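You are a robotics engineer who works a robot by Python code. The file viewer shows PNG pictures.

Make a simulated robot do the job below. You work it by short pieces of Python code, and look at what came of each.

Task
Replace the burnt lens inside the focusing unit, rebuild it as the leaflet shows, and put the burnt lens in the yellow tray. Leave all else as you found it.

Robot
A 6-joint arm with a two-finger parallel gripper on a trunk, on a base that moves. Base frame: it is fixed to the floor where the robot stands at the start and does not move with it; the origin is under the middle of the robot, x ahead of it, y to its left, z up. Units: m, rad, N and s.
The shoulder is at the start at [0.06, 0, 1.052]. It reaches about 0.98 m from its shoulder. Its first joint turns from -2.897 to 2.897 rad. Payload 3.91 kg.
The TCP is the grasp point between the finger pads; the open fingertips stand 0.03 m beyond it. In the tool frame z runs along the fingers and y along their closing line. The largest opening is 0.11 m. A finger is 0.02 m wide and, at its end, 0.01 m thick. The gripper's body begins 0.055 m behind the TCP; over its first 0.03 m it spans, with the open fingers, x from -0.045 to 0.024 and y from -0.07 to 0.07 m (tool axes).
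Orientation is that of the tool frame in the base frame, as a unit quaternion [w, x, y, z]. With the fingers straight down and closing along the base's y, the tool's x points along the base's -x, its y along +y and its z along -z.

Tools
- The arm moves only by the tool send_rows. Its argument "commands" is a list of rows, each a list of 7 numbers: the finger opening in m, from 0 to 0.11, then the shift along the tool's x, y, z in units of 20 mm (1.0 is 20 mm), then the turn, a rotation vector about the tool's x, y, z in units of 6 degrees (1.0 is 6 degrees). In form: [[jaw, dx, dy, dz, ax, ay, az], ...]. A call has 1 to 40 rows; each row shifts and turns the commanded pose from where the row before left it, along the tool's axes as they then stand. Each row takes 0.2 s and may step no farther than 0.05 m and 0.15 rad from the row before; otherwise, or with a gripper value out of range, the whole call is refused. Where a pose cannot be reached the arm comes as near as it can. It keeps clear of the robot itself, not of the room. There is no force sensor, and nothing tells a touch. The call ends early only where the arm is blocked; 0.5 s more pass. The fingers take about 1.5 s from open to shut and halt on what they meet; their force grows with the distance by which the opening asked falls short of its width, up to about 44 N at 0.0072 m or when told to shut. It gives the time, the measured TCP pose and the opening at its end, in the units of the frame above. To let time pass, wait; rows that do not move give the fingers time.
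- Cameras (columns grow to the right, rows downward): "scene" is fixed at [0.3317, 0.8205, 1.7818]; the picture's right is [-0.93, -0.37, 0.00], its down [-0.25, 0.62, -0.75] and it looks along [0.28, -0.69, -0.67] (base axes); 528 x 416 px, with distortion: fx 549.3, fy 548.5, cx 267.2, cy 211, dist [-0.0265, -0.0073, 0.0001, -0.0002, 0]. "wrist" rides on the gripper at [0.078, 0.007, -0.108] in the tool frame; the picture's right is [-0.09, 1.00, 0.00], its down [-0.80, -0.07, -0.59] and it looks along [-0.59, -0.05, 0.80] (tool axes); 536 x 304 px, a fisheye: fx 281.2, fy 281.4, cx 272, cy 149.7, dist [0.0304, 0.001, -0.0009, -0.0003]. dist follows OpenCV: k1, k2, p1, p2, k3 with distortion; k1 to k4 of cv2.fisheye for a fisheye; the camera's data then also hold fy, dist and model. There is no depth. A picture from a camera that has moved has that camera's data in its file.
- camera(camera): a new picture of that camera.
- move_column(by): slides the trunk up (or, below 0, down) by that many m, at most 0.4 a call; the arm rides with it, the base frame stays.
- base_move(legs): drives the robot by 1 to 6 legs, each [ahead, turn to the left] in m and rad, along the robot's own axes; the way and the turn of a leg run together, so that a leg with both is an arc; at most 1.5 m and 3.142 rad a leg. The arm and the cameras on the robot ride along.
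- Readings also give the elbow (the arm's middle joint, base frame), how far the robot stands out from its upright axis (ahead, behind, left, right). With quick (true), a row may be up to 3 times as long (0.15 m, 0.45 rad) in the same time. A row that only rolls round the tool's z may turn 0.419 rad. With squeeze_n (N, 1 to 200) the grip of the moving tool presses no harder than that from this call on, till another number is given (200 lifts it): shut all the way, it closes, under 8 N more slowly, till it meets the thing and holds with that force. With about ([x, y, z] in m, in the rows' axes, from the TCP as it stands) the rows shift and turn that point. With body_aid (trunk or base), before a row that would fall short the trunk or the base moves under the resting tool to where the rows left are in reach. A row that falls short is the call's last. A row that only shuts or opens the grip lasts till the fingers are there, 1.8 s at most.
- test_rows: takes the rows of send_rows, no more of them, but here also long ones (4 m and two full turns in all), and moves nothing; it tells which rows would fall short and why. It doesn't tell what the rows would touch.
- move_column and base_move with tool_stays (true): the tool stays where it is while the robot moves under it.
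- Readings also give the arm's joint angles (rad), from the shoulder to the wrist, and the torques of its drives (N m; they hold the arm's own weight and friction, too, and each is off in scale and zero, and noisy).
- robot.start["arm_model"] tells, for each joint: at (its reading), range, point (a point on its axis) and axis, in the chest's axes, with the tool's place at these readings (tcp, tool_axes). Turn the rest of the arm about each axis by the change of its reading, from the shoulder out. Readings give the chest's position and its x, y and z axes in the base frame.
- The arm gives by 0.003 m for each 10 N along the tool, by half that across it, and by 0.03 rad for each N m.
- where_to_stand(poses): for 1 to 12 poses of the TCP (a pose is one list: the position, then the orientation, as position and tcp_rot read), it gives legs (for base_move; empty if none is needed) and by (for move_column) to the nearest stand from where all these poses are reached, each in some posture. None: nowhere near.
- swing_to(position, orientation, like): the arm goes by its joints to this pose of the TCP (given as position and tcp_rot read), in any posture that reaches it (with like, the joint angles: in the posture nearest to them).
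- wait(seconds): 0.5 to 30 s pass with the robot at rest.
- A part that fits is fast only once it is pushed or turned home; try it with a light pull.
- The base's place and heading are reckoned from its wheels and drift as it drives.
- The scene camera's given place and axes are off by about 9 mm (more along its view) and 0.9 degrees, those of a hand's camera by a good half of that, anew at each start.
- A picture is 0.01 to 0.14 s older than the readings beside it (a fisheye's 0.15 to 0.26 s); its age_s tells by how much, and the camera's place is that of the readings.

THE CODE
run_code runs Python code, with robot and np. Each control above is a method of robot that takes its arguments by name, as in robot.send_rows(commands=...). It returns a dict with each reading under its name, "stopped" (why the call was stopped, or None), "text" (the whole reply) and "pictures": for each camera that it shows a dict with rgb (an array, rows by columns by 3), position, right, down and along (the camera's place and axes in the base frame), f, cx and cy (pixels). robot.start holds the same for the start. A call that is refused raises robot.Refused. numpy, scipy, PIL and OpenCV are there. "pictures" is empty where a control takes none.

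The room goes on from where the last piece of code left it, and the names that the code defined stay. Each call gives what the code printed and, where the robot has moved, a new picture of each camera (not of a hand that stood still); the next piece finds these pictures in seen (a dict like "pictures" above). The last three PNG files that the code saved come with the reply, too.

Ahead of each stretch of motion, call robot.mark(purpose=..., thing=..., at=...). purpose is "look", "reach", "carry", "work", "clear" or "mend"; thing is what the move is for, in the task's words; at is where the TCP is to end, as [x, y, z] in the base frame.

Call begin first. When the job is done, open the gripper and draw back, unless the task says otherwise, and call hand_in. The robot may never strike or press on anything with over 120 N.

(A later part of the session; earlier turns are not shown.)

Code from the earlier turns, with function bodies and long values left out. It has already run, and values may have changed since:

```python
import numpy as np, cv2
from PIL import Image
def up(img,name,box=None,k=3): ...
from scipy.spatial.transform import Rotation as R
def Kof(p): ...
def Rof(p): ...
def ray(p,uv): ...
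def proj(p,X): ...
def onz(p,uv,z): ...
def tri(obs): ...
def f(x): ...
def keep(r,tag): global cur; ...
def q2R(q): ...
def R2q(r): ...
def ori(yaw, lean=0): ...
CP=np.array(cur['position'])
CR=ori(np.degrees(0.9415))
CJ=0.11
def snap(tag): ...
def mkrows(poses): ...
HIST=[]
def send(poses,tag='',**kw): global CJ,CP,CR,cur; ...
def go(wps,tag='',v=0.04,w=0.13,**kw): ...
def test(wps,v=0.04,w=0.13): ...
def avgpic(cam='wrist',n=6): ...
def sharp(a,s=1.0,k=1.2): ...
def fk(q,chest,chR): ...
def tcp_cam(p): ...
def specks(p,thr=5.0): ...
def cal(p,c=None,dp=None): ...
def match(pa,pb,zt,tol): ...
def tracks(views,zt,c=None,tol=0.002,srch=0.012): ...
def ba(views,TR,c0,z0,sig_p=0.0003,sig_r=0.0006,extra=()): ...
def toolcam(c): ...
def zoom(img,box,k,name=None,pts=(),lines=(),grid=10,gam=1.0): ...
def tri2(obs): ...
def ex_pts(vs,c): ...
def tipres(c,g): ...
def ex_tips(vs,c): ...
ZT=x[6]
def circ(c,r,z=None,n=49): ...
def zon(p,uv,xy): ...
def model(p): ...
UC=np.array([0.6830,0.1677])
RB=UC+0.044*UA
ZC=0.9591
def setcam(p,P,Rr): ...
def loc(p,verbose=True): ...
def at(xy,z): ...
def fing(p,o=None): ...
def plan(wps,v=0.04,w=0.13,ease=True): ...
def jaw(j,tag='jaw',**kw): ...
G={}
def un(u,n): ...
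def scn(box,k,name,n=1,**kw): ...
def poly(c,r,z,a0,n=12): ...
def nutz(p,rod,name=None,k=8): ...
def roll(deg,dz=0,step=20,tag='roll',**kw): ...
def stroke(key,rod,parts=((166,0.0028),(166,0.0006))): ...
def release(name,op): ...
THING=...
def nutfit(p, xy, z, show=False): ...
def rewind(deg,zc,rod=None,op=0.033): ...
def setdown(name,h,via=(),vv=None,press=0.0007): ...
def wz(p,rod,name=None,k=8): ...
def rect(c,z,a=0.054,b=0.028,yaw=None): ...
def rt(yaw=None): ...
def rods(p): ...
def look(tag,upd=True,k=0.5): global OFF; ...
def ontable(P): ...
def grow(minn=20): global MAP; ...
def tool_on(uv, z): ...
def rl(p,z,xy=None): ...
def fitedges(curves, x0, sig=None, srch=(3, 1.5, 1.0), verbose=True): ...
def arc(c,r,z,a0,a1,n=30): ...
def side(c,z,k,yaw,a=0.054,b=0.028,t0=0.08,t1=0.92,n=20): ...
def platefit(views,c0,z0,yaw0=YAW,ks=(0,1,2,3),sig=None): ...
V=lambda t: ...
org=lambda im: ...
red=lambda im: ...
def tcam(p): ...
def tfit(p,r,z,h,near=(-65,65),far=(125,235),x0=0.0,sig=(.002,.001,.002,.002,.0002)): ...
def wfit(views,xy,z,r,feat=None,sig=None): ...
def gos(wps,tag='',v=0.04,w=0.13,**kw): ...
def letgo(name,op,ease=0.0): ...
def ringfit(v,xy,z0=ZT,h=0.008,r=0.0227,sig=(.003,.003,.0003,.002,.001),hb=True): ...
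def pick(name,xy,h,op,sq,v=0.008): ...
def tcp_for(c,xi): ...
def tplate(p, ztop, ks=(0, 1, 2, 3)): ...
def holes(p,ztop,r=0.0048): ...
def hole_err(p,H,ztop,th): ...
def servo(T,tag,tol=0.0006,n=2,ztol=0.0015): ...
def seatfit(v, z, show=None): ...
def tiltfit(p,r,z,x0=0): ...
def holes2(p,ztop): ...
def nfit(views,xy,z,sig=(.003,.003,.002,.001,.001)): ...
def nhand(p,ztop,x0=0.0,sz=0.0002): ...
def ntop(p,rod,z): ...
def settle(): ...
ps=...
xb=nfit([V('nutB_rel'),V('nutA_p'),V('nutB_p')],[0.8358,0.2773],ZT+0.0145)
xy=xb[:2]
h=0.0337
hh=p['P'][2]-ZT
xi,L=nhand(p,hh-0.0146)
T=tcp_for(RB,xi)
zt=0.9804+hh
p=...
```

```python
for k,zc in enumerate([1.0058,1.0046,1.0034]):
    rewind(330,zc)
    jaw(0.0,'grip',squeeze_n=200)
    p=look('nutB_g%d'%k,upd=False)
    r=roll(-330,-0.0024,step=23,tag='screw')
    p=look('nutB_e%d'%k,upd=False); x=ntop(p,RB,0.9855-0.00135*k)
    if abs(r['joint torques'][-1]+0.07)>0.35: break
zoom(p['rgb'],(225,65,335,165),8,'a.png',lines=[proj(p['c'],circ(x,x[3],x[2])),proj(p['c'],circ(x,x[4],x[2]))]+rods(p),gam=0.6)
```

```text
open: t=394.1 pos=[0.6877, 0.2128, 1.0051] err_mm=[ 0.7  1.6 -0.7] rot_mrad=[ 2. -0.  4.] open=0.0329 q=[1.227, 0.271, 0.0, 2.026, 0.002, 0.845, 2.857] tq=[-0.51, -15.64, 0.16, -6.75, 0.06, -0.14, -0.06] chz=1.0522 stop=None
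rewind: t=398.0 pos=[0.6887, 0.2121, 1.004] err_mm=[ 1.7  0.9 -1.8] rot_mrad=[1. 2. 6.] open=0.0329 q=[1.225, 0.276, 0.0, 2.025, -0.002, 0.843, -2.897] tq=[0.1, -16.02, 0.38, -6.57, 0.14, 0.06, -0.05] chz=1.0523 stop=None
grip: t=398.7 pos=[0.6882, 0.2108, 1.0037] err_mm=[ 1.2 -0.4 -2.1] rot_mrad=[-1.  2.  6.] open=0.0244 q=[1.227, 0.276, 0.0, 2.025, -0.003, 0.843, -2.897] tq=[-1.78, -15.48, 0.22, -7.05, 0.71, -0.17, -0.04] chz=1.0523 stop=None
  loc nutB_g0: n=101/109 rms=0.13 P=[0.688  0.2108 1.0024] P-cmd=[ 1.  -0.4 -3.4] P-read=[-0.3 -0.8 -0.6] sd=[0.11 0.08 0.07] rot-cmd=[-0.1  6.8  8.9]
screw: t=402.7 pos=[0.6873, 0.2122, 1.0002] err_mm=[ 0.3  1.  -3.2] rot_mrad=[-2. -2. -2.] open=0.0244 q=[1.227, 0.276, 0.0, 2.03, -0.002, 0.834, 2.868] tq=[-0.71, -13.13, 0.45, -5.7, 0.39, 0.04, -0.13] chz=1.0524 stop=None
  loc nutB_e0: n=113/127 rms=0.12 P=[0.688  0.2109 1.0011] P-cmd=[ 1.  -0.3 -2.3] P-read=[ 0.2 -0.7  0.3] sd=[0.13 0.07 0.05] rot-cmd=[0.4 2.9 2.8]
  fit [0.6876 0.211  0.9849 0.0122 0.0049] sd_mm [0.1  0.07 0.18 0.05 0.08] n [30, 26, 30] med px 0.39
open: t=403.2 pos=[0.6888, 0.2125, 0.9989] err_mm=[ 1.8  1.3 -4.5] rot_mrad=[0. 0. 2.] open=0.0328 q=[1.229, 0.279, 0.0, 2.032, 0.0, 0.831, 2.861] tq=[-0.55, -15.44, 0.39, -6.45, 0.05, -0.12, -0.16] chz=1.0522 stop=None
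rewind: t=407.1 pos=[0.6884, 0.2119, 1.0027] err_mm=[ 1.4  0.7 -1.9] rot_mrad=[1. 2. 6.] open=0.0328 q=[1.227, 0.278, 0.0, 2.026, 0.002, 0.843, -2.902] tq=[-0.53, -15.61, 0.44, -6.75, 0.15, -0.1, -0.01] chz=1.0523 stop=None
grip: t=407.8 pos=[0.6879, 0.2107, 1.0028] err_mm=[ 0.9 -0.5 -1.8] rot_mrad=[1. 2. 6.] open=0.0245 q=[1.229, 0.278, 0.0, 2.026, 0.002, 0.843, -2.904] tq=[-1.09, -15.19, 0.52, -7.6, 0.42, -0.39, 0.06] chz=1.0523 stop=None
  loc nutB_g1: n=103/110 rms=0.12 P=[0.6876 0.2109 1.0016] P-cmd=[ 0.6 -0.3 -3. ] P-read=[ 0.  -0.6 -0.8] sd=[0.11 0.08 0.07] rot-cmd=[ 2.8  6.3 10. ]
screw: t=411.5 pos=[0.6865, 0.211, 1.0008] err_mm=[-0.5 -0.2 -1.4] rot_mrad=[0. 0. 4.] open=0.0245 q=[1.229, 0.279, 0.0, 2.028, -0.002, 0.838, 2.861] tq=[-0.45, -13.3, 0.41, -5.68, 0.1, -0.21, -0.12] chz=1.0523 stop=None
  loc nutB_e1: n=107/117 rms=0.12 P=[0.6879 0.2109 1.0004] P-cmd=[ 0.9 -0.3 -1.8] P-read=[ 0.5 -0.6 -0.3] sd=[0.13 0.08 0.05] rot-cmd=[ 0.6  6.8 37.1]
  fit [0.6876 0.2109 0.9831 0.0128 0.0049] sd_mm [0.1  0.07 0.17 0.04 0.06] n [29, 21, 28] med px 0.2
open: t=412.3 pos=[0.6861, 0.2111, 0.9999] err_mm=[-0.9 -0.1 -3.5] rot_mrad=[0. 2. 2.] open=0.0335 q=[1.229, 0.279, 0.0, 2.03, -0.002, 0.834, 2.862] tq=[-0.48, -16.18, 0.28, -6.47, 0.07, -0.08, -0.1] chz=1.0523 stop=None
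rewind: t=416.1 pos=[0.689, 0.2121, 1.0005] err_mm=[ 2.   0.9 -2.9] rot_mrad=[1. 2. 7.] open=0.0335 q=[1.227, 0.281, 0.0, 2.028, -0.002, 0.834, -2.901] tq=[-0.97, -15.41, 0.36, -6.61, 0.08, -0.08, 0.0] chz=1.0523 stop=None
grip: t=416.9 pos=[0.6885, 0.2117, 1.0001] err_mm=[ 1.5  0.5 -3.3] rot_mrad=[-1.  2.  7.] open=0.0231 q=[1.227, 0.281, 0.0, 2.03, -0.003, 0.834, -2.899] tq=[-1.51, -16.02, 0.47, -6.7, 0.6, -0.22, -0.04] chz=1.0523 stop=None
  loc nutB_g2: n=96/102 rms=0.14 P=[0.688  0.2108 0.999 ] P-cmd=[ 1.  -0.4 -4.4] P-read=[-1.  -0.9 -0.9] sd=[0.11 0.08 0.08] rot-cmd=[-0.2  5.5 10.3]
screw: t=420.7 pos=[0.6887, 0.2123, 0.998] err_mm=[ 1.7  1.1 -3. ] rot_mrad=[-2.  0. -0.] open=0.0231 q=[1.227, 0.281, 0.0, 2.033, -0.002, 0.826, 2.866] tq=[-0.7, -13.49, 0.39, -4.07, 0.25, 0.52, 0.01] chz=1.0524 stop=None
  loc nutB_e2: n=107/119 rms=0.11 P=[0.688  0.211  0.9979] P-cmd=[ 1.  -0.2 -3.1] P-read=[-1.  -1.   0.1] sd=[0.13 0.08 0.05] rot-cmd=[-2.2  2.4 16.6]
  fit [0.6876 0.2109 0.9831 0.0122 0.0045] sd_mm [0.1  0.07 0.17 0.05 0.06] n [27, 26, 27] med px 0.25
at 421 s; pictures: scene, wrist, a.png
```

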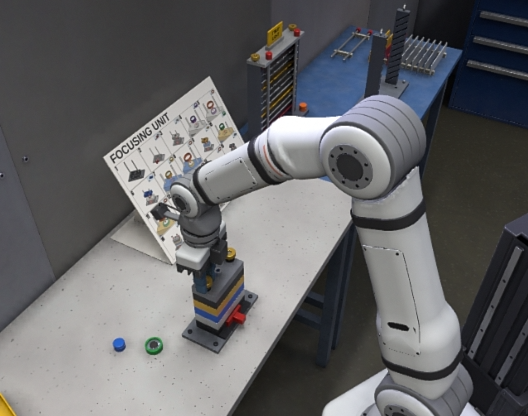

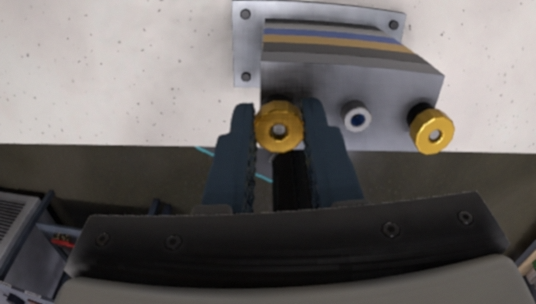

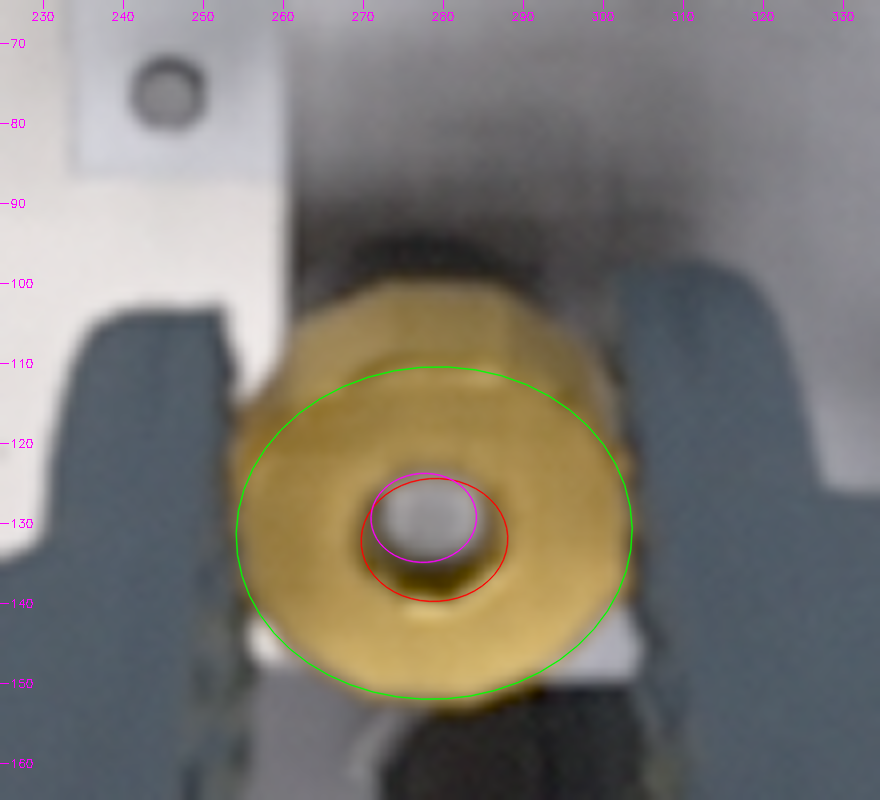

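```python
rewind(330,1.0042)
jaw(0.0,'grip',squeeze_n=200)
p=look('nutB_g5',upd=False)
tot=0
for d in [190,35,30,30,30]:
    r=roll(-d,-0.0012 if tot==0 else -0.0001,step=20 if tot==0 else 14,tag='snug');tot+=d
    er=(q2R(r['tcp_rot'])*CR.inv()).as_rotvec()[2]
    if abs(r['joint torques'][-1]+0.07)>0.45 : break
print('turned',tot)
p=look('nutB_t',upd=False); x=ntop(p,RB,0.9822)
zoom(p['rgb'],(225,65,335,165),8,'a.png',lines=[proj(p['c'],circ(x,x[3],x[2])),proj(p['c'],circ(x,x[4],x[2]))]+rods(p),gam=0.6)
```

```text
open: t=421.7 pos=[0.6867, 0.2122, 0.9996] err_mm=[-0.3  1.  -4.6] rot_mrad=[-2.  0.  8.] open=0.0332 q=[1.227, 0.276, 0.0, 2.035, -0.002, 0.829, 2.859] tq=[-0.35, -15.66, 0.09, -6.8, 0.04, -0.06, -0.14] chz=1.0523 stop=None
rewind: t=425.5 pos=[0.6871, 0.2115, 1.0009] err_mm=[ 0.1  0.3 -3.3] rot_mrad=[ 3. -3.  3.] open=0.0332 q=[1.23, 0.276, 0.0, 2.033, 0.003, 0.833, -2.906] tq=[-0.67, -14.87, 0.52, -6.49, 0.18, -0.07, -0.01] chz=1.0523 stop=None
grip: t=426.3 pos=[0.6871, 0.2116, 1.0005] err_mm=[ 0.1  0.4 -3.7] rot_mrad=[ 4. -1.  3.] open=0.0247 q=[1.23, 0.276, 0.0, 2.033, 0.005, 0.831, -2.906] tq=[-0.51, -15.23, 0.36, -6.74, 0.0, 0.11, -0.06] chz=1.0523 stop=None
  loc nutB_g5: n=101/106 rms=0.12 P=[0.6873 0.2111 1.0001] P-cmd=[ 0.3 -0.1 -4.1] P-read=[ 0.4 -0.9  0. ] sd=[0.11 0.08 0.07] rot-cmd=[4.  0.6 7.7]
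snug: t=429.0 pos=[0.6883, 0.2124, 1.0002] err_mm=[ 1.3  1.2 -2.8] rot_mrad=[-5.  4.  8.] open=0.0247 q=[1.225, 0.279, 0.0, 2.03, -0.007, 0.834, 0.419] tq=[-2.09, -15.3, 0.27, -6.63, 0.92, -0.14, 0.13] chz=1.0523 stop=None
snug: t=430.1 pos=[0.6875, 0.2121, 0.9998] err_mm=[ 0.5  0.9 -3.1] rot_mrad=[-5.  4. 13.] open=0.023 q=[1.225, 0.279, 0.0, 2.032, -0.007, 0.833, 1.025] tq=[-1.06, -15.32, 0.31, -7.43, 0.94, -0.42, 0.43] chz=1.0523 stop=None
turned 225
  loc nutB_t: n=87/100 rms=0.17 P=[0.6879 0.2119 0.9993] P-cmd=[ 0.9  0.7 -3.6] P-read=[ 1.2 -0.7 -0. ] sd=[0.1  0.13 0.1 ] rot-cmd=[-7.6  3.1 42.2]
  fit [0.6878 0.2115 0.982  0.0125 0.0044] sd_mm [0.08 0.1  0.18 0.06 0.07] n [30, 30, 30] med px 0.3
at 430 s; pictures: scene, wrist, a.png
```

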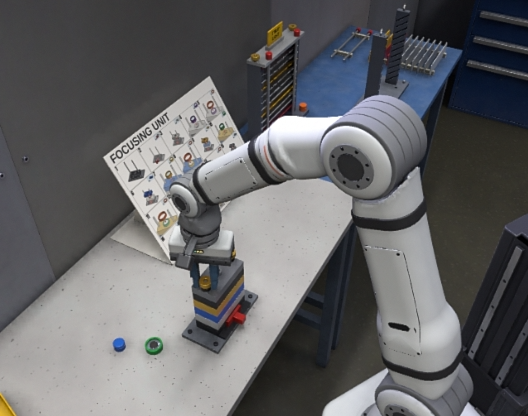

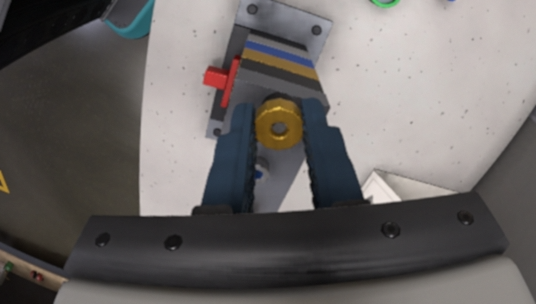

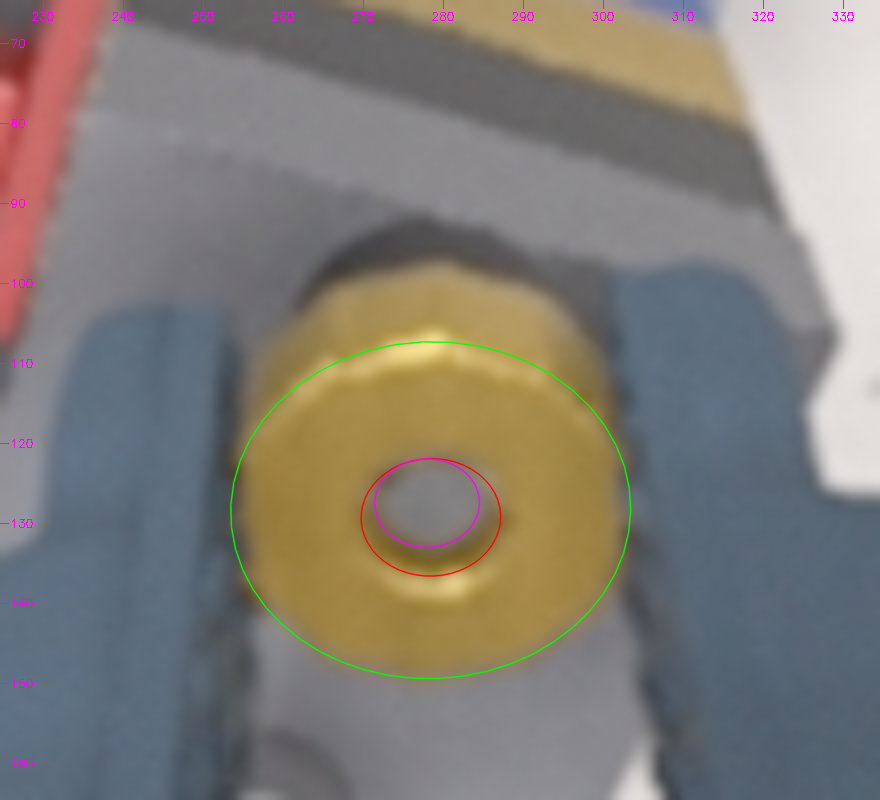

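```python
r=roll(-18,0,step=10,tag='snug')
p=look('nutB_t2',upd=False); z0=p['P'][2]
er=(q2R(r['tcp_rot'])*CR.inv()).as_rotvec()[2]
print('nut phase',nutfit(V('nutB_t'),RB,0.9818),nutfit(p,RB,0.9818))
if r['joint torques'][-1]>0.45:
    Rn=R.from_euler('z',max(er-0.005,0))*CR
    send([(CP+[0,0,0.002],Rn,CJ),(CP+[0,0,0.004],Rn,CJ),(CP+[0,0,0.004],Rn,CJ)],'light pull')
    p=look('nutB_pull',upd=False)
    print('rise mm',(p['P'][2]-z0)*1000)
x=ntop(p,RB,0.9822)
print('nut phase',nutfit(p,RB,0.9818))
zoom(p['rgb'],(225,65,335,165),8,'a.png',lines=[proj(p['c'],circ(x,x[3],x[2])),proj(p['c'],circ(x,x[4],x[2]))]+rods(p),gam=0.6)
print((CR*ori(0).inv()).as_rotvec(degrees=True))
v=V('cap1');v2=V('cap2')
t=[]
for tg in ['cap1','cap2','cap3','cap4','cap5','cap6']:
    v=V(tg);z=zoom(v['rgb'],(235,60,325,160),4,None,lines=[proj(v['c'],circ(UC,0.0117,ZC+0.0165)),proj(v['c'],circ(UC,0.0117,0.9596))] if 'c' in v else [],gam=0.7);cv2.putText(z,tg+' %.4f'%v['P'][2],(60,390),0,0.6,(255,0,255),1);t.append(z)
Image.fromarray(np.vstack([np.hstack(t[:3]),np.hstack(t[3:])])).save('b.png')
for tag,cp,cr,cj,r in HIST:
    if r['t']<27 : print(tag,r['t'],np.round(cp,4),r['position'],r['opening'],r['joint angles'][-1],r['joint torques'][1],r['joint torques'][-1])
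```

```text
snug: t=431.2 pos=[0.6876, 0.2121, 0.9997] err_mm=[ 0.6  0.9 -3.2] rot_mrad=[-1. -1. 18.] open=0.023 q=[1.225, 0.279, 0.0, 2.032, -0.003, 0.831, 1.333] tq=[-1.1, -15.26, 0.31, -7.59, 0.75, -0.45, 0.63] chz=1.0523 stop=None
  loc nutB_t2: n=68/87 rms=0.12 P=[0.6879 0.2119 0.9994] P-cmd=[ 0.9  0.7 -3.5] P-read=[ 0.2 -0.6 -0.1] sd=[0.12 0.18 0.13] rot-cmd=[-5.9  1.9 30.9]
nut phase {'r': np.float64(0.012366592116866682), 'vertex': np.float64(11.458268685978382), 'amp': np.float64(0.00019731076809354246), 'dxy': array([ 0.0004, -0.0002])} {'r': np.float64(0.012480762188899003), 'vertex': np.float64(23.535313980960954), 'amp': np.float64(0.0002219634345643079), 'dxy': array([ 0.0002, -0.0002])}
light pull: t=431.8 pos=[0.6876, 0.2121, 0.9997] err_mm=[ 0.6  0.9 -7.2] rot_mrad=[-1.  1.  2.] open=0.023 q=[1.227, 0.278, 0.0, 2.033, -0.003, 0.833, 1.333] tq=[-0.37, -20.21, 0.37, -10.03, 0.38, 0.39, -0.14] chz=1.0521 stop=None
  loc nutB_pull: n=75/93 rms=0.15 P=[0.6879 0.2119 0.9993] P-cmd=[ 0.9  0.7 -7.6] P-read=[ 0.3 -0.6 -0.1] sd=[0.12 0.18 0.12] rot-cmd=[-6.5  2.9  4.8]
rise mm -0.06378978166987626
  fit [0.6877 0.2115 0.9821 0.0125 0.0045] sd_mm [0.05 0.1  0.17 0.04 0.05] n [30, 27, 30] med px 0.24
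nut phase {'r': np.float64(0.01241770964545835), 'vertex': np.float64(22.706412251207283), 'amp': np.float64(0.0002363132007226416), 'dxy': array([ 0.0003, -0.0003])}
[  0.       0.     -92.7173]
pass unit 9.0 [0.66 0.22 1.06] [0.6586, 0.2218, 1.0593] 0.1101 -0.164 -13.42 -0.04
pass unit 2 10.2 [0.675 0.125 1.06 ] [0.6744, 0.1273, 1.0593] 0.1101 -0.356 -16.1 -0.06
pass lens 11.9 [ 0.73 -0.03  1.02] [0.73, -0.0284, 1.0228] 0.1101 -0.642 -20.69 -0.05
leaflet 13.4 [ 0.825 -0.125  0.985] [0.8263, -0.1243, 0.9852] 0.1101 -0.977 -26.57 0.09
to cap 1 15.5 [0.735 0.01  1.06 ] [0.7355, 0.0115, 1.0593] 0.08 -1.449 -20.75 -0.02
to cap 2 17.2 [0.683 0.14  1.065] [0.6817, 0.142, 1.0649] 0.0451 -1.89 -15.77 -0.09
over cap 18.6 [0.6835 0.1665 1.012 ] [0.6833, 0.1681, 1.0122] 0.0418 -1.848 -16.19 -0.14
down cap 19.7 [0.6824 0.167  0.9926] [0.6836, 0.1695, 0.9945] 0.0418 -1.847 -16.12 -0.03
grip cap 20.9 [0.6824 0.167  0.9926] [0.6838, 0.1695, 0.9948] 0.0234 -1.847 -16.77 -0.09
pull cap 22.2 [0.6824 0.167  1.0016] [0.6817, 0.1685, 1.0019] 0.0233 -1.848 -16.36 -0.06
lift cap 23.8 [0.7553 0.1887 1.0395] [0.7573, 0.1884, 1.0405] 0.0233 -1.758 -19.13 -0.14
to spot 25.9 [0.8394 0.3221 0.861 ] [0.8365, 0.3239, 0.8627] 0.0233 -1.491 -23.42 -0.06
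set cap 26.9 [0.842  0.3204 0.852 ] [0.8421, 0.3216, 0.8545] 0.0233 -1.494 -23.01 -0.05
at 432 s; pictures: scene, wrist, a.png, b.png
```

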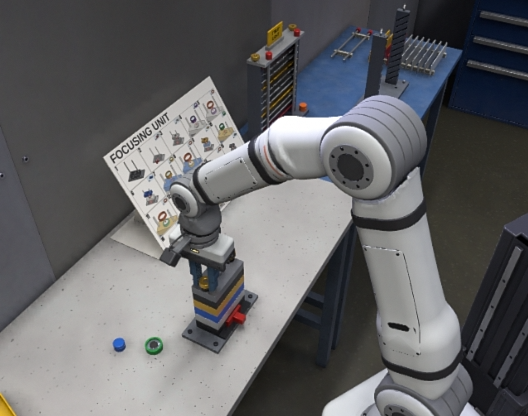

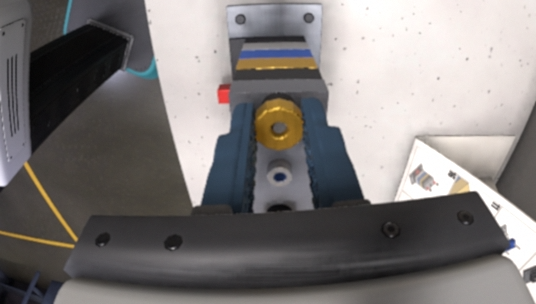

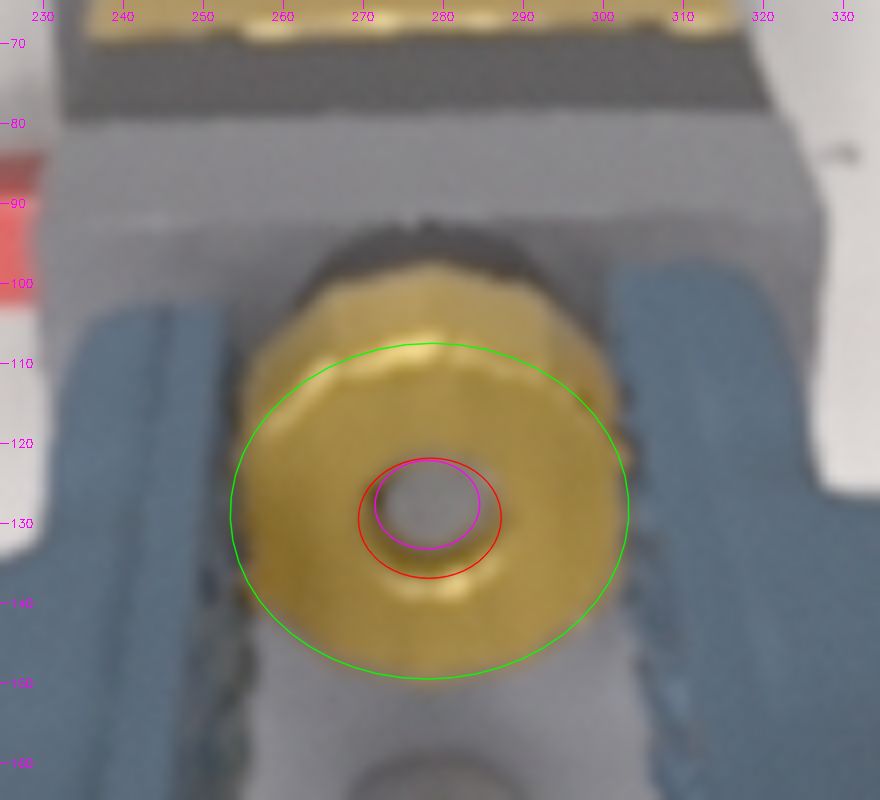

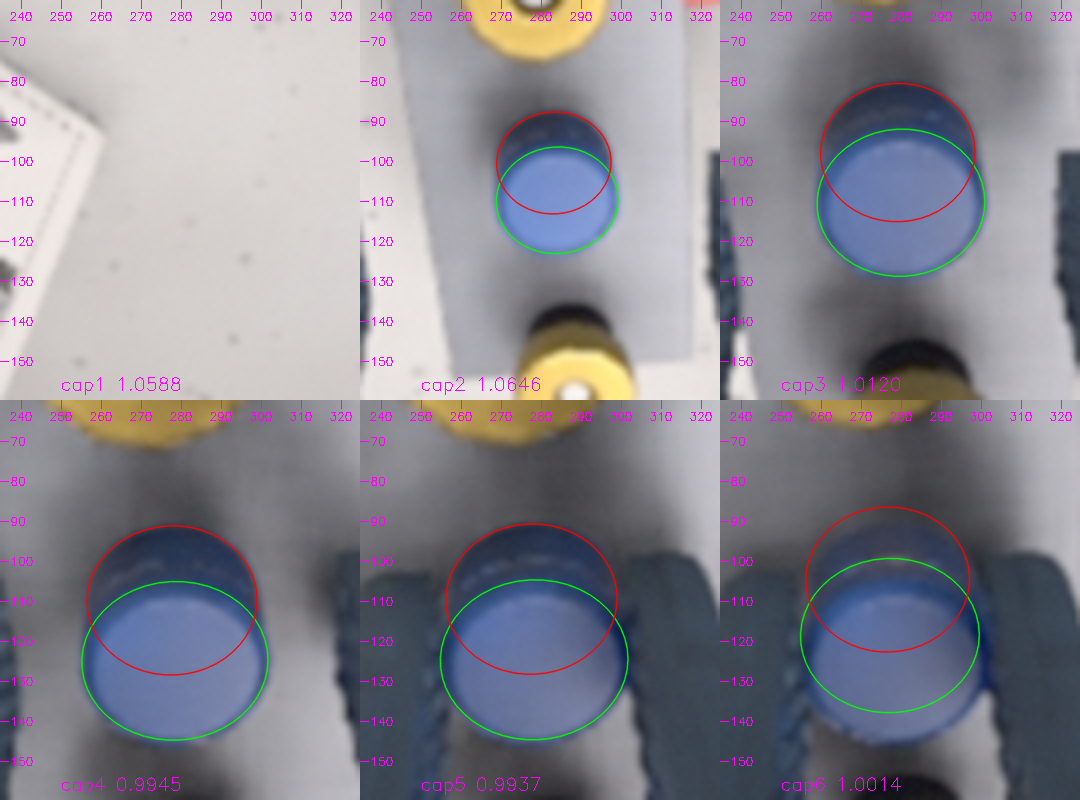

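```python
def neckfit(views):
    cv=[]
    for v in views:
        d=UC-v['c']['position'][:2];a0=np.degrees(np.arctan2(d[1],d[0]))
        cv.append((v['c'],lambda x,a0=a0:arc(x,x[3],x[2],a0-180,a0+180),None,0))
        cv.append((v['c'],lambda x,a0=a0:arc(x,x[4],x[2],a0-180,a0+180),None,0))
    return fitedges(cv,[UC[0],UC[1],0.9685,0.0075,0.004],sig=(.002,.002,.003,.001,.001))
vs=[V(t) for t in ['cover_go','wA_h1','wB_h0','nutA_h0','nutB_pull','nutA_pull','nutB_i2']]
xn=neckfit(vs)
t=[]
for v in vs+[V('nutB_s264')]:
    u=np.round(proj(v['c'],xn[:3])).astype(int);u[1]=max(u[1],30)
    z=zoom(v['rgb'],(u[0]-25,u[1]-30,u[0]+25,u[1]+20),6,None,lines=[proj(v['c'],circ(xn,xn[3],xn[2])),proj(v['c'],circ(xn,xn[4],xn[2]))],gam=0.7,grid=0);t.append(z)
Image.fromarray(np.vstack([np.hstack(t[:4]),np.hstack(t[4:])])).save('a.png')
def capfit(v,xy,z0=ZT):
    d=np.array(xy[:2])-v['c']['position'][:2];a0=np.degrees(np.arctan2(d[1],d[0]));c=v['c']
    x=fitedges([(c,lambda x:arc(x,x[4],x[2]+x[3],a0-75,a0+75),None,0),(c,lambda x:arc(x,x[4],x[2],a0+115,a0+245),None,0)],[xy[0],xy[1],z0,0.0160,0.0117],sig=(.003,.003,.0003,.002,.0005))
    return x,[proj(c,circ(x,x[4],x[2]+x[3])),proj(c,circ(x,x[4],x[2]))]
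for tg in ['nutB_p','nutB_p2','nutB_h0','wB_i1']:
    x,L=capfit(V(tg),(0.841,0.321))
for tg in ['cap3','cap4','cap2']:
    x,L=capfit(V(tg),UC,0.9596)
Image.fromarray(np.vstack([cv2.resize(V(t)['rgb'],None,fx=2,fy=2,interpolation=cv2.INTER_CUBIC) for t in ['tray','unit1']])).save('b.png')
print(V('tray')['P'],V('unit1')['P'])
```

```text
fit [0.6834 0.1678 0.9695 0.0076 0.0041] sd_mm [0.02 0.03 0.05 0.02 0.03] n [30, 30, 30, 30, 30, 29, 30, 30, 30, 30, 30, 30, 30, 27] med px 0.28
  fit [0.8415 0.3203 0.8191 0.016  0.0118] sd_mm [0.07 0.3  0.3  0.38 0.14] n [30, 30] med px 0.08
  fit [0.8414 0.32   0.8191 0.0167 0.0116] sd_mm [0.08 0.33 0.3  0.38 0.17] n [30, 30] med px 0.13
  fit [0.8418 0.3202 0.8191 0.016  0.0114] sd_mm [0.29 0.31 0.3  0.71 0.24] n [30, 30] med px 0.08
  fit [0.8419 0.3204 0.8191 0.0156 0.0116] sd_mm [0.27 0.3  0.3  0.61 0.22] n [30, 30] med px 0.07
  fit [0.6829 0.1677 0.9596 0.0163 0.0119] sd_mm [0.06 0.23 0.3  0.61 0.14] n [26, 30] med px 0.13
  fit [0.6829 0.1678 0.9596 0.0164 0.0118] sd_mm [0.06 0.24 0.3  0.55 0.14] n [26, 30] med px 0.13
  fit [0.6831 0.1678 0.9596 0.0155 0.0121] sd_mm [0.07 0.27 0.3  0.78 0.18] n [29, 30] med px 0.1
[0.666  0.5059 1.0699] [0.659  0.2215 1.0594]
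at 432 s; pictures: a.png, b.png
```

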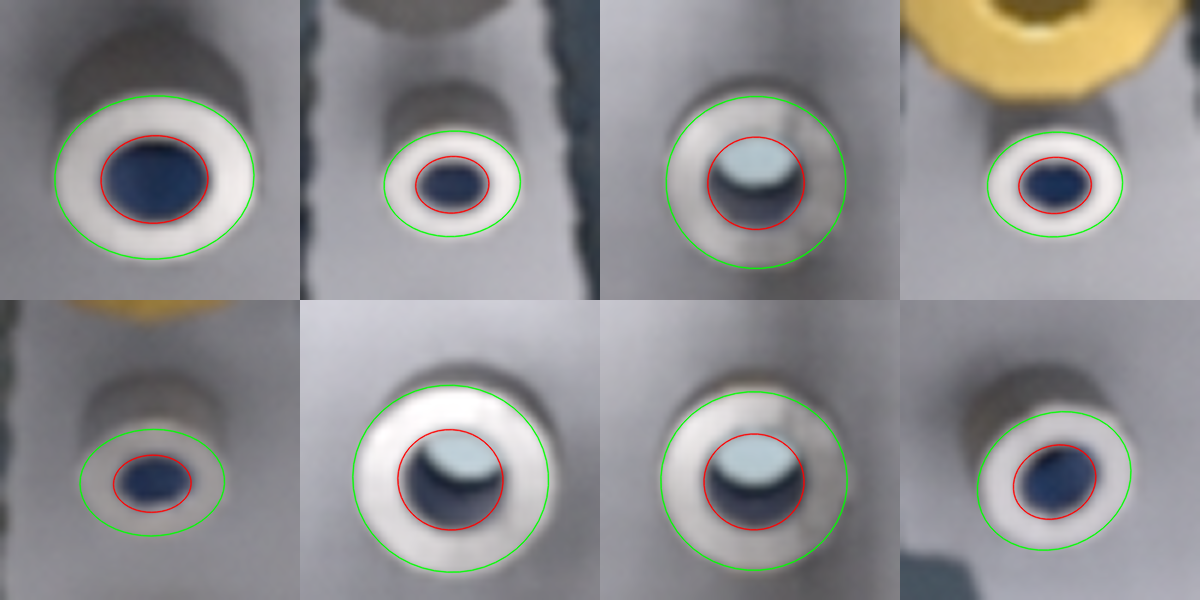

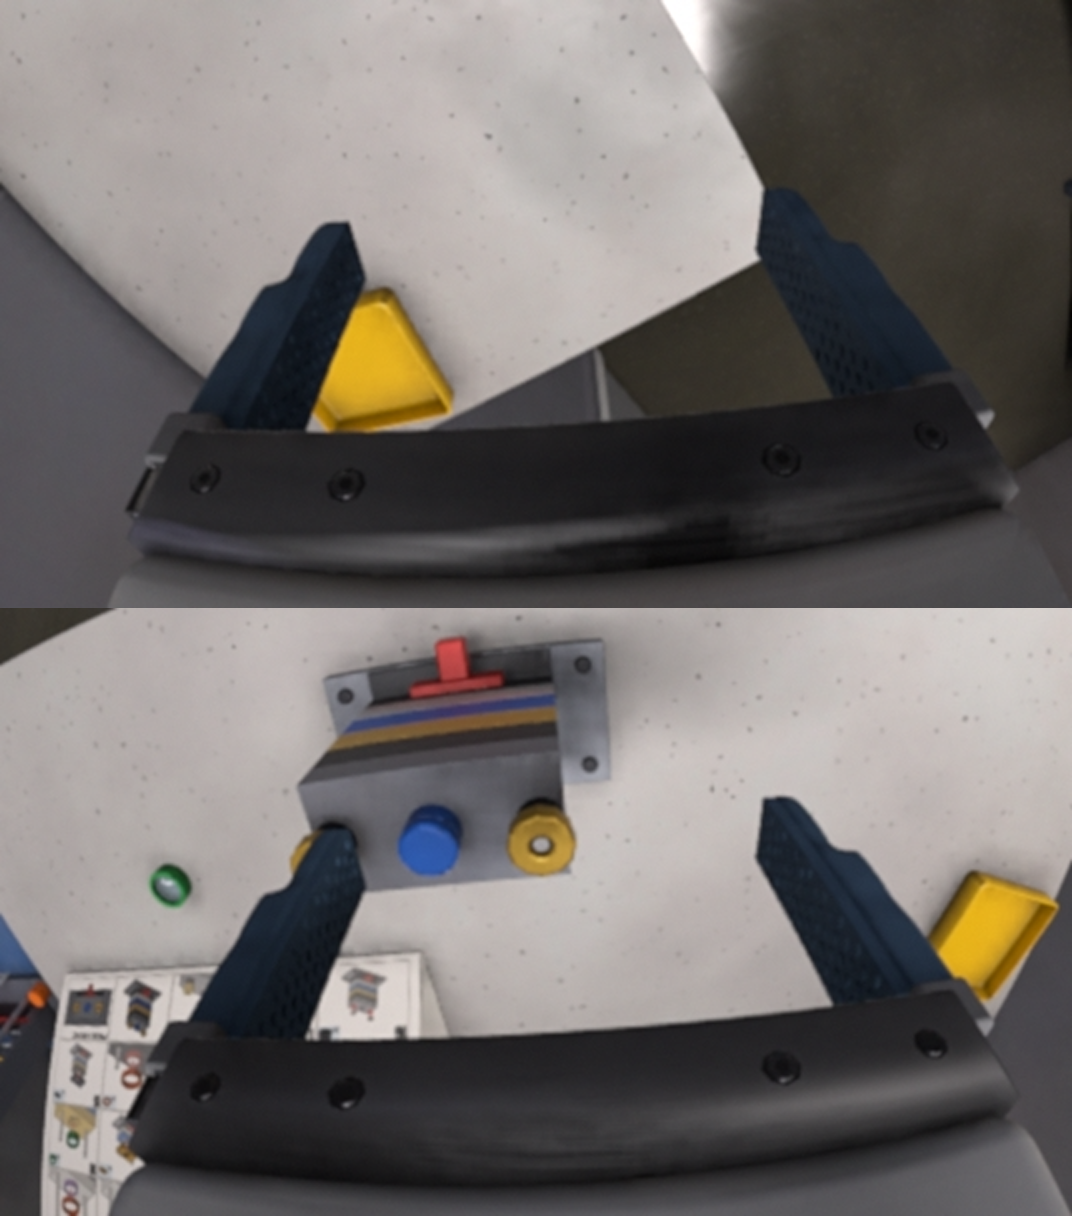

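```python
robot.mark(purpose='clear',thing=THING['nutB'],at=[float(CP[0]),float(CP[1]),1.022])
send([(CP+[0,0,-0.002],CR,0.036)]*3,'let go nutB')
xy=np.array([0.8415,0.3202]);h=0.0335
robot.mark(purpose='reach',thing=THING['cap'],at=[float(xy[0]),float(xy[1]),float(ZT+h)])
OFF=np.array([0.001,0.0014,-0.003])
gos([(np.array([CP[0],CP[1],1.028]),None,0.036),(at(un(0.08,0.055),1.022),rt(-96),0.04),(at(un(0.155,0.125),0.95),None,None),(at(xy,ZT+h+0.05),None,None),(at(xy,ZT+h+0.016),None,None)],'to cap',v=[0.02,0.04,0.04,0.04,0.02])
p=look('cap_p',upd=False)
x,L=capfit(p,xy)
zoom(p['rgb'],(200,60,360,180),6,'b.png',lines=L,gam=0.7)
```

```text
let go nutB: t=432.5 pos=[0.688, 0.2131, 1.002] err_mm=[ 1.   1.9 -2.9] rot_mrad=[-3.  0.  2.] open=0.036 q=[1.227, 0.276, 0.0, 2.03, -0.003, 0.836, 1.333] tq=[-0.78, -14.96, 0.54, -6.68, 0.06, 0.07, -0.03] chz=1.0524 stop=None
to cap: t=435.2 pos=[0.8409, 0.32, 0.8671] err_mm=[ 0.4  1.2 -4.5] rot_mrad=[-3.  0.  5.] open=0.0402 q=[0.97, 0.752, 0.0, 1.641, -0.005, 0.75, 1.655] tq=[-0.69, -23.91, 0.3, -6.72, 0.08, 0.07, -0.05] chz=1.0523 stop=None
  loc cap_p: n=75/81 rms=0.18 P=[0.8407 0.32   0.8673] P-cmd=[ 0.2  1.2 -4.4] P-read=[-0.4 -0.1 -0.1] sd=[0.04 0.04 0.03] rot-cmd=[-5.3  1.4  7.5]
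  fit [0.8413 0.3198 0.8191 0.0158 0.0118] sd_mm [0.06 0.22 0.3  0.48 0.12] n [30, 30] med px 0.09
at 435 s; pictures: scene, wrist, b.png
```

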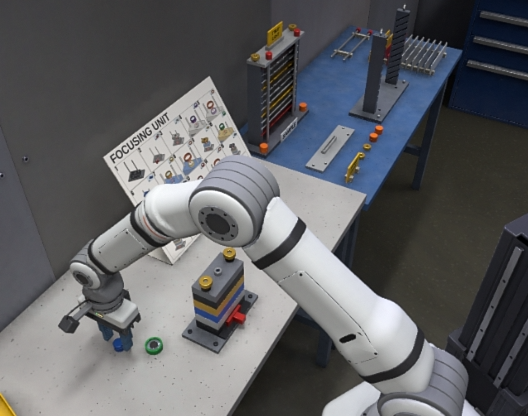

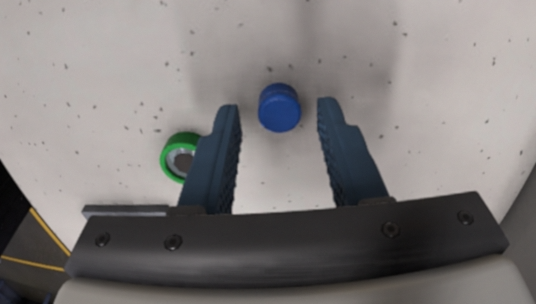

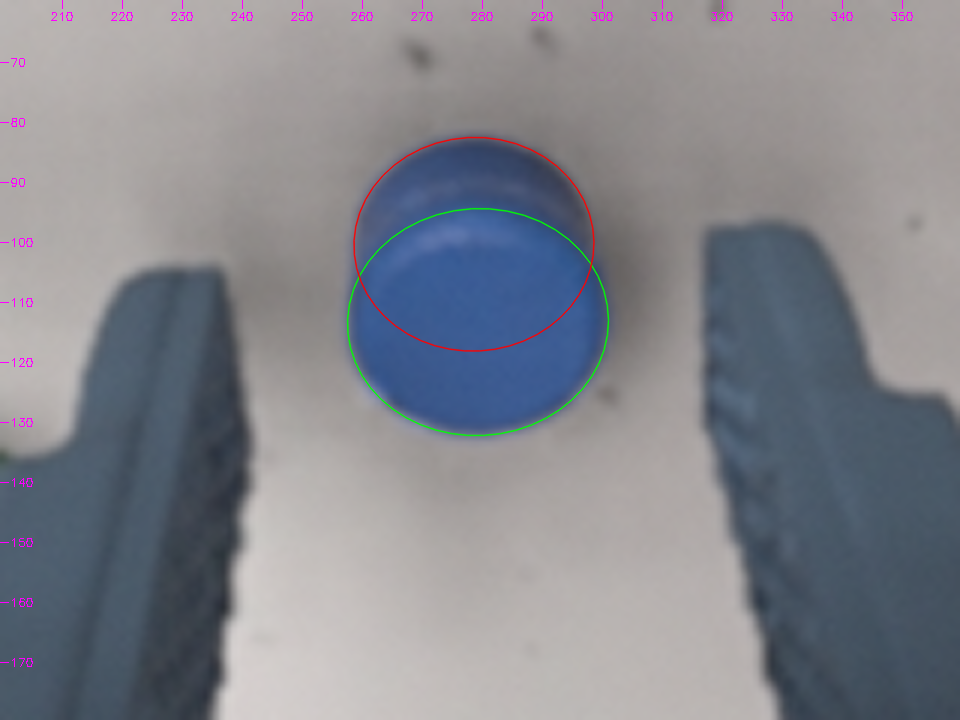

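```python
xy=np.array([0.8414,0.3200]);h=0.034
OFF=np.array([0.0005,0.0012,-0.0046])
p=pick('cap',xy,h,0.04,32)
hh=p['P'][2]-ZT;G['cap']['h2']=hh;print('h',hh)
def caphand(p,hh):
    c=tcam(p)
    x=fitedges([(c,lambda x:arc(x,x[4],x[2]-x[3],125,235),None,0),(c,lambda x:arc(x,x[4],x[2],-55,55),None,0)],[0,0,hh,0.016,0.0118],sig=(.002,.001,.0002,.0003,.0002))
    return x,[proj(c,circ(x,x[4],x[2]-x[3])),proj(c,circ(x,x[4],x[2]))]
xi,L=caphand(p,hh);G['cap']['xi']=xi
zoom(p['rgb'],(225,65,335,165),8,'b.png',lines=L,gam=0.7)
NK=np.array([0.6833,0.1678])
def tcp_gen(c,xi,Rr): return np.array(c[:2])-Rr.apply([xi[0],xi[1],xi[2]])[:2]
T=tcp_gen(NK,xi,p['R']);zt=0.9695+hh;print('T',T)
robot.mark(purpose='carry',thing=THING['cap'],at=[float(T[0]),float(T[1]),float(0.9596+hh)])
OFF=np.array([0.001,0.0003,-0.0035])
gos([(CP+[0,0,0.035],None,None),(at(un(0.11,0.115),0.985),None,None),(at(un(0.015,0.055),1.028),None,None),(at(T,1.024),None,None),(at(T,zt+0.003),None,None)],'cap over neck',v=[0.025,0.04,0.04,0.025,0.01])
p=look('cap_h',upd=False)
xi2,L2=caphand(p,hh)
T=tcp_gen(NK,xi,p['R']);print('T',T,'err',(T-p['P'][:2])*1000)
zoom(p['rgb'],(225,65,335,165),8,'a.png',lines=L+[proj(p['c'],circ(NK,0.0075,0.9695)),proj(p['c'],circ(NK,0.0075,0.9596))],gam=0.6)
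```

```text
down cap: t=436.4 pos=[0.8403, 0.3191, 0.8539] err_mm=[-0.6  0.3 -3.8] rot_mrad=[-3.  0.  5.] open=0.0402 q=[0.97, 0.777, 0.0, 1.641, -0.005, 0.726, 1.655] tq=[-0.65, -23.17, 0.24, -6.38, 0.11, -0.09, -0.01] chz=1.0523 stop=None
  loc cap_p2: n=70/77 rms=0.20 P=[0.8411 0.32   0.8534] P-cmd=[ 0.2  1.2 -4.3] P-read=[ 0.3 -0.5 -0.6] sd=[0.04 0.03 0.03] rot-cmd=[-5.4  2.1  7.5]
   off [ 0.3 -0.  -0.3]
grip cap: t=437.6 pos=[0.8405, 0.3193, 0.854] err_mm=[-0.4  0.5 -3.7] rot_mrad=[-3.  0.  5.] open=0.0233 q=[0.97, 0.777, 0.0, 1.639, -0.005, 0.728, 1.655] tq=[-0.54, -23.71, 0.17, -6.02, 0.12, -0.07, -0.11] chz=1.0523 stop=None
  loc cap_p3: n=67/74 rms=0.19 P=[0.8412 0.3202 0.8537] P-cmd=[ 0.3  1.4 -4. ] P-read=[ 0.3 -0.5 -0.5] sd=[0.04 0.03 0.03] rot-cmd=[-5.3  2.   7.5]
h 0.0345684154944047
  fit [-0.0002  0.0001  0.0346  0.0159  0.0118] sd_mm [0.15 0.06 0.2  0.26 0.09] n [30, 30] med px 0.1
T [0.6832 0.1682]
cap over neck: t=440.7 pos=[0.6821, 0.1676, 1.0089] err_mm=[-0.1 -0.3 -1.7] rot_mrad=[-3.  3.  5.] open=0.0233 q=[1.321, 0.284, 0.0, 1.993, -0.005, 0.864, 1.302] tq=[-1.0, -16.25, 0.68, -6.79, -0.02, -0.09, 0.0] chz=1.0523 stop=None
  loc cap_h: n=58/85 rms=0.13 P=[0.6835 0.1672 1.0085] P-cmd=[ 1.2 -0.7 -2.1] P-read=[ 1.9 -1.  -0.2] sd=[0.16 0.16 0.13] rot-cmd=[-6.4  4.7  8.3]
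  fit [-0.0003  0.0001  0.0346  0.0166  0.0118] sd_mm [0.21 0.07 0.2  0.54 0.16] n [30, 30] med px 0.19
T [0.6833 0.1682] err [-0.1204  1.0708]
at 441 s; pictures: scene, wrist, b.png, a.png
```

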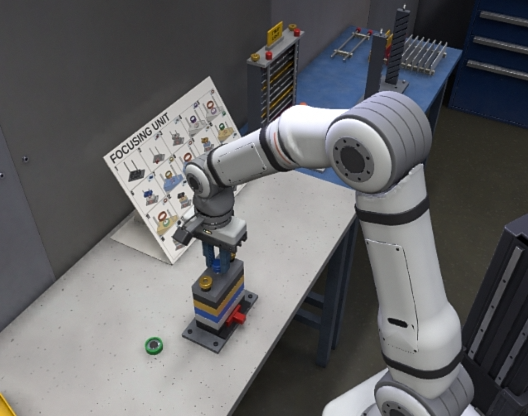

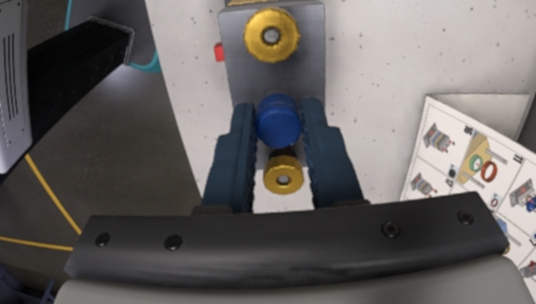

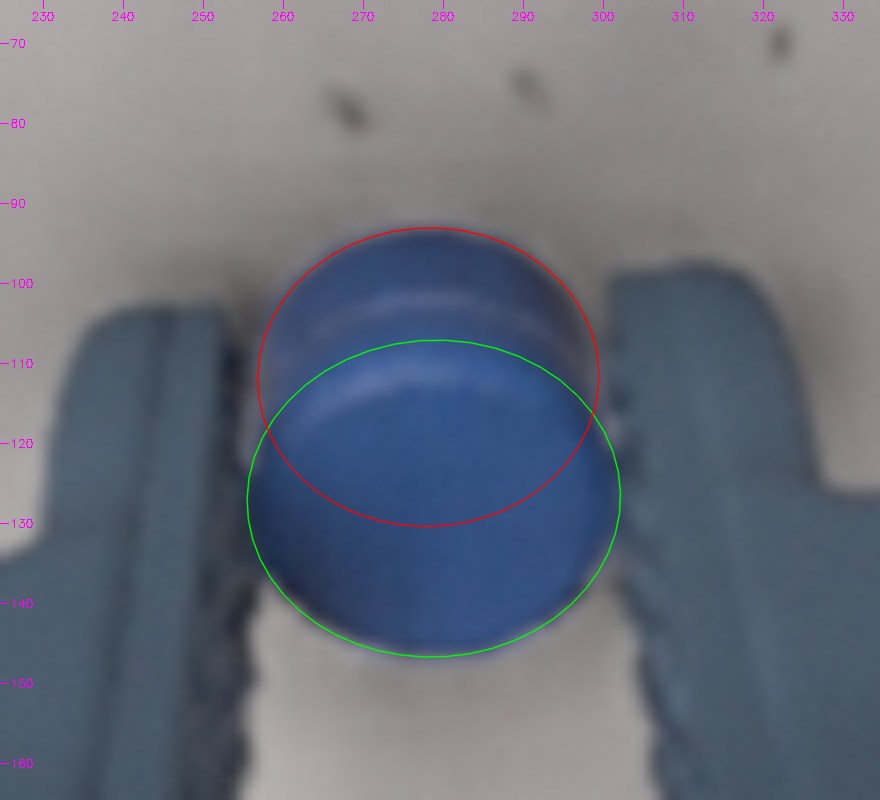

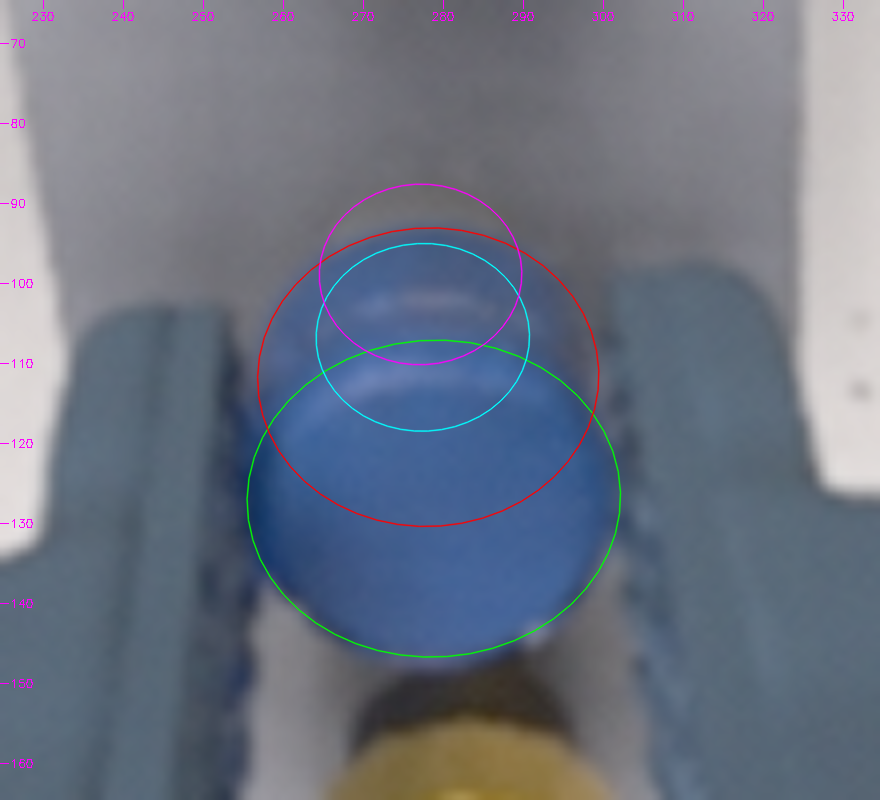

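```python
e=np.r_[T,zt+0.0015]-p['P']
send([(CP+e*0.9,CR,CJ)]*2,'trim')
p=servo(np.r_[T,zt+0.0015],'cap_h1',tol=0.0007,n=1)
if np.linalg.norm(p['P'][:2]-T)<0.0009:
    gos([(CP+np.r_[(T-p['P'][:2])*0.5,zt-0.0045-p['P'][2]],None,None)],'cap on',v=0.004)
    p=look('cap_i1',upd=False)
    print('err',(T-p['P'][:2])*1000,'cap bottom',p['P'][2]-hh)
xi2,L2=caphand(p,hh)
zoom(p['rgb'],(225,65,335,165),8,'a.png',lines=L+[proj(p['c'],circ(NK,0.0075,0.9695)),proj(p['c'],circ(NK,0.0075,0.9596))],gam=0.6)
```

```text
trim: t=441.2 pos=[0.6822, 0.1696, 1.0048] err_mm=[ 0.1  0.7 -3.2] rot_mrad=[-3.  3.  5.] open=0.0233 q=[1.319, 0.288, 0.0, 1.998, -0.005, 0.855, 1.304] tq=[-0.59, -15.71, 0.49, -6.78, -0.03, -0.07, -0.02] chz=1.0523 stop=None
  loc cap_h1: n=59/86 rms=0.14 P=[0.6831 0.1677 1.0073] P-cmd=[ 0.9 -1.1 -0.7] P-read=[ 1.6 -1.4  2.5] sd=[0.16 0.17 0.13] rot-cmd=[-6.1  4.   8.1]
trim: t=441.7 pos=[0.6833, 0.1706, 1.0052] err_mm=[ 1.   1.3 -1.4] rot_mrad=[-3.  3.  5.] open=0.0233 q=[1.318, 0.291, 0.0, 1.998, -0.005, 0.852, 1.306] tq=[-0.89, -15.71, 0.52, -6.92, 0.11, -0.1, 0.0] chz=1.0523 stop=None
  loc cap_h10: n=61/90 rms=0.15 P=[0.6834 0.1693 1.0042] P-cmd=[ 1.1  0.  -2.3] P-read=[ 0.6 -0.8 -0. ] sd=[0.15 0.16 0.14] rot-cmd=[-7.2  4.   8.2]
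   left mm [-0.11 -1.04  1.32]
  fit [-0.0002  0.0001  0.0346  0.0163  0.0118] sd_mm [0.2  0.06 0.2  0.48 0.14] n [30, 30] med px 0.12
at 442 s; pictures: scene, wrist, a.png
```

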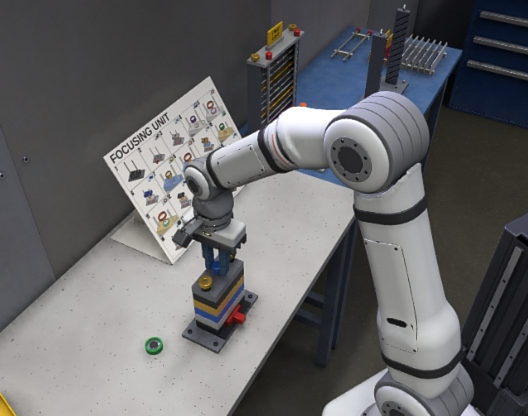

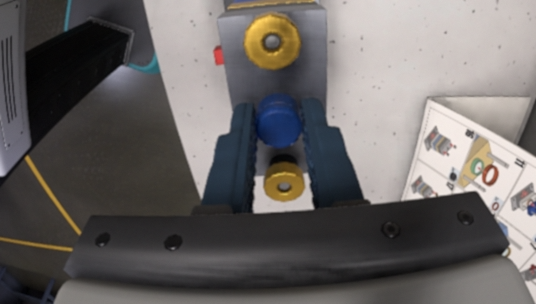

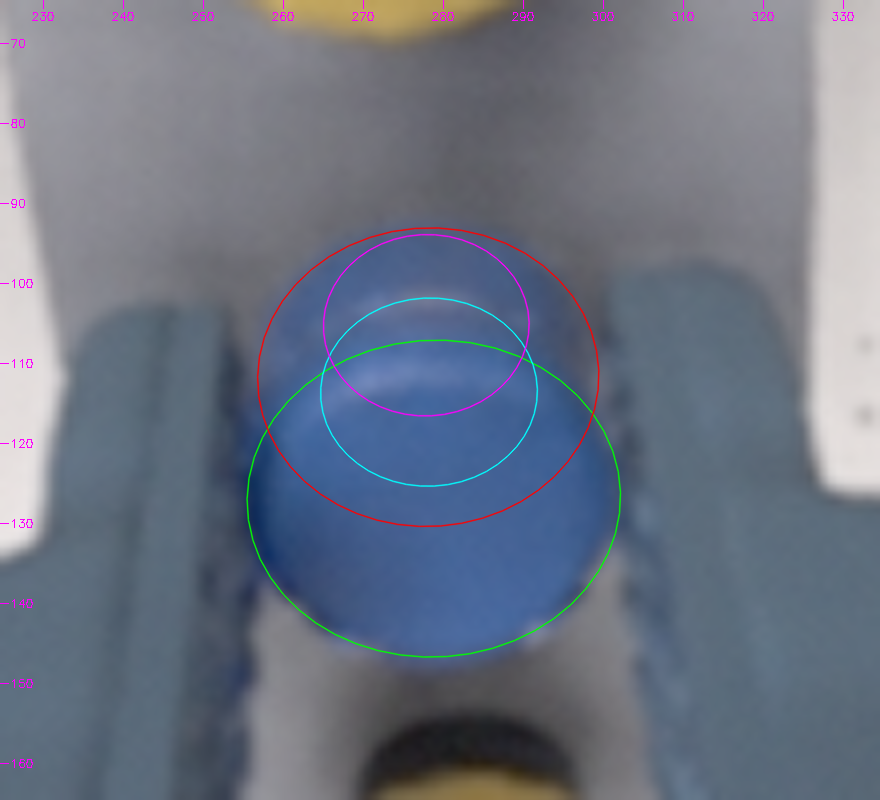

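```python
d=np.array([0,-0.0013,0])
send([(CP+d,CR,CJ),(CP+d+[0,0,-0.001],CR,CJ),(CP+d+[0,0,-0.0035],CR,CJ),(CP+d+[0,0,-0.0045],CR,CJ),(CP+d+[0,0,-0.0045],CR,CJ)],'cap on')
p=look('cap_i1',upd=False)
print('err',(T-p['P'][:2])*1000,'cap bottom',p['P'][2]-hh)
xi2,L2=caphand(p,hh)
zoom(p['rgb'],(225,65,335,165),8,'a.png',lines=L+[proj(p['c'],circ(NK,0.0075,0.9695)),proj(p['c'],circ(NK,0.0075,0.9596))],gam=0.6)
```

```text
cap on: t=442.9 pos=[0.6837, 0.1683, 0.9993] err_mm=[ 1.4  0.3 -2.8] rot_mrad=[-3.  3.  5.] open=0.0233 q=[1.319, 0.304, 0.0, 2.0, -0.005, 0.84, 1.304] tq=[-0.67, -16.31, 0.19, -6.56, 0.06, -0.05, -0.07] chz=1.0523 stop=None
  loc cap_i1: n=58/92 rms=0.11 P=[0.6848 0.168  0.9994] P-cmd=[ 2.5  0.1 -2.7] P-read=[ 0.9 -0.9  0.8] sd=[0.15 0.16 0.12] rot-cmd=[-7.2  3.5  8.2]
err [-1.4949  0.2015] cap bottom 0.9648323842137879
  fit [-0.0002  0.0001  0.0346  0.0166  0.0118] sd_mm [0.21 0.06 0.2  0.5  0.15] n [30, 30] med px 0.14
at 443 s; pictures: scene, wrist, a.png
```

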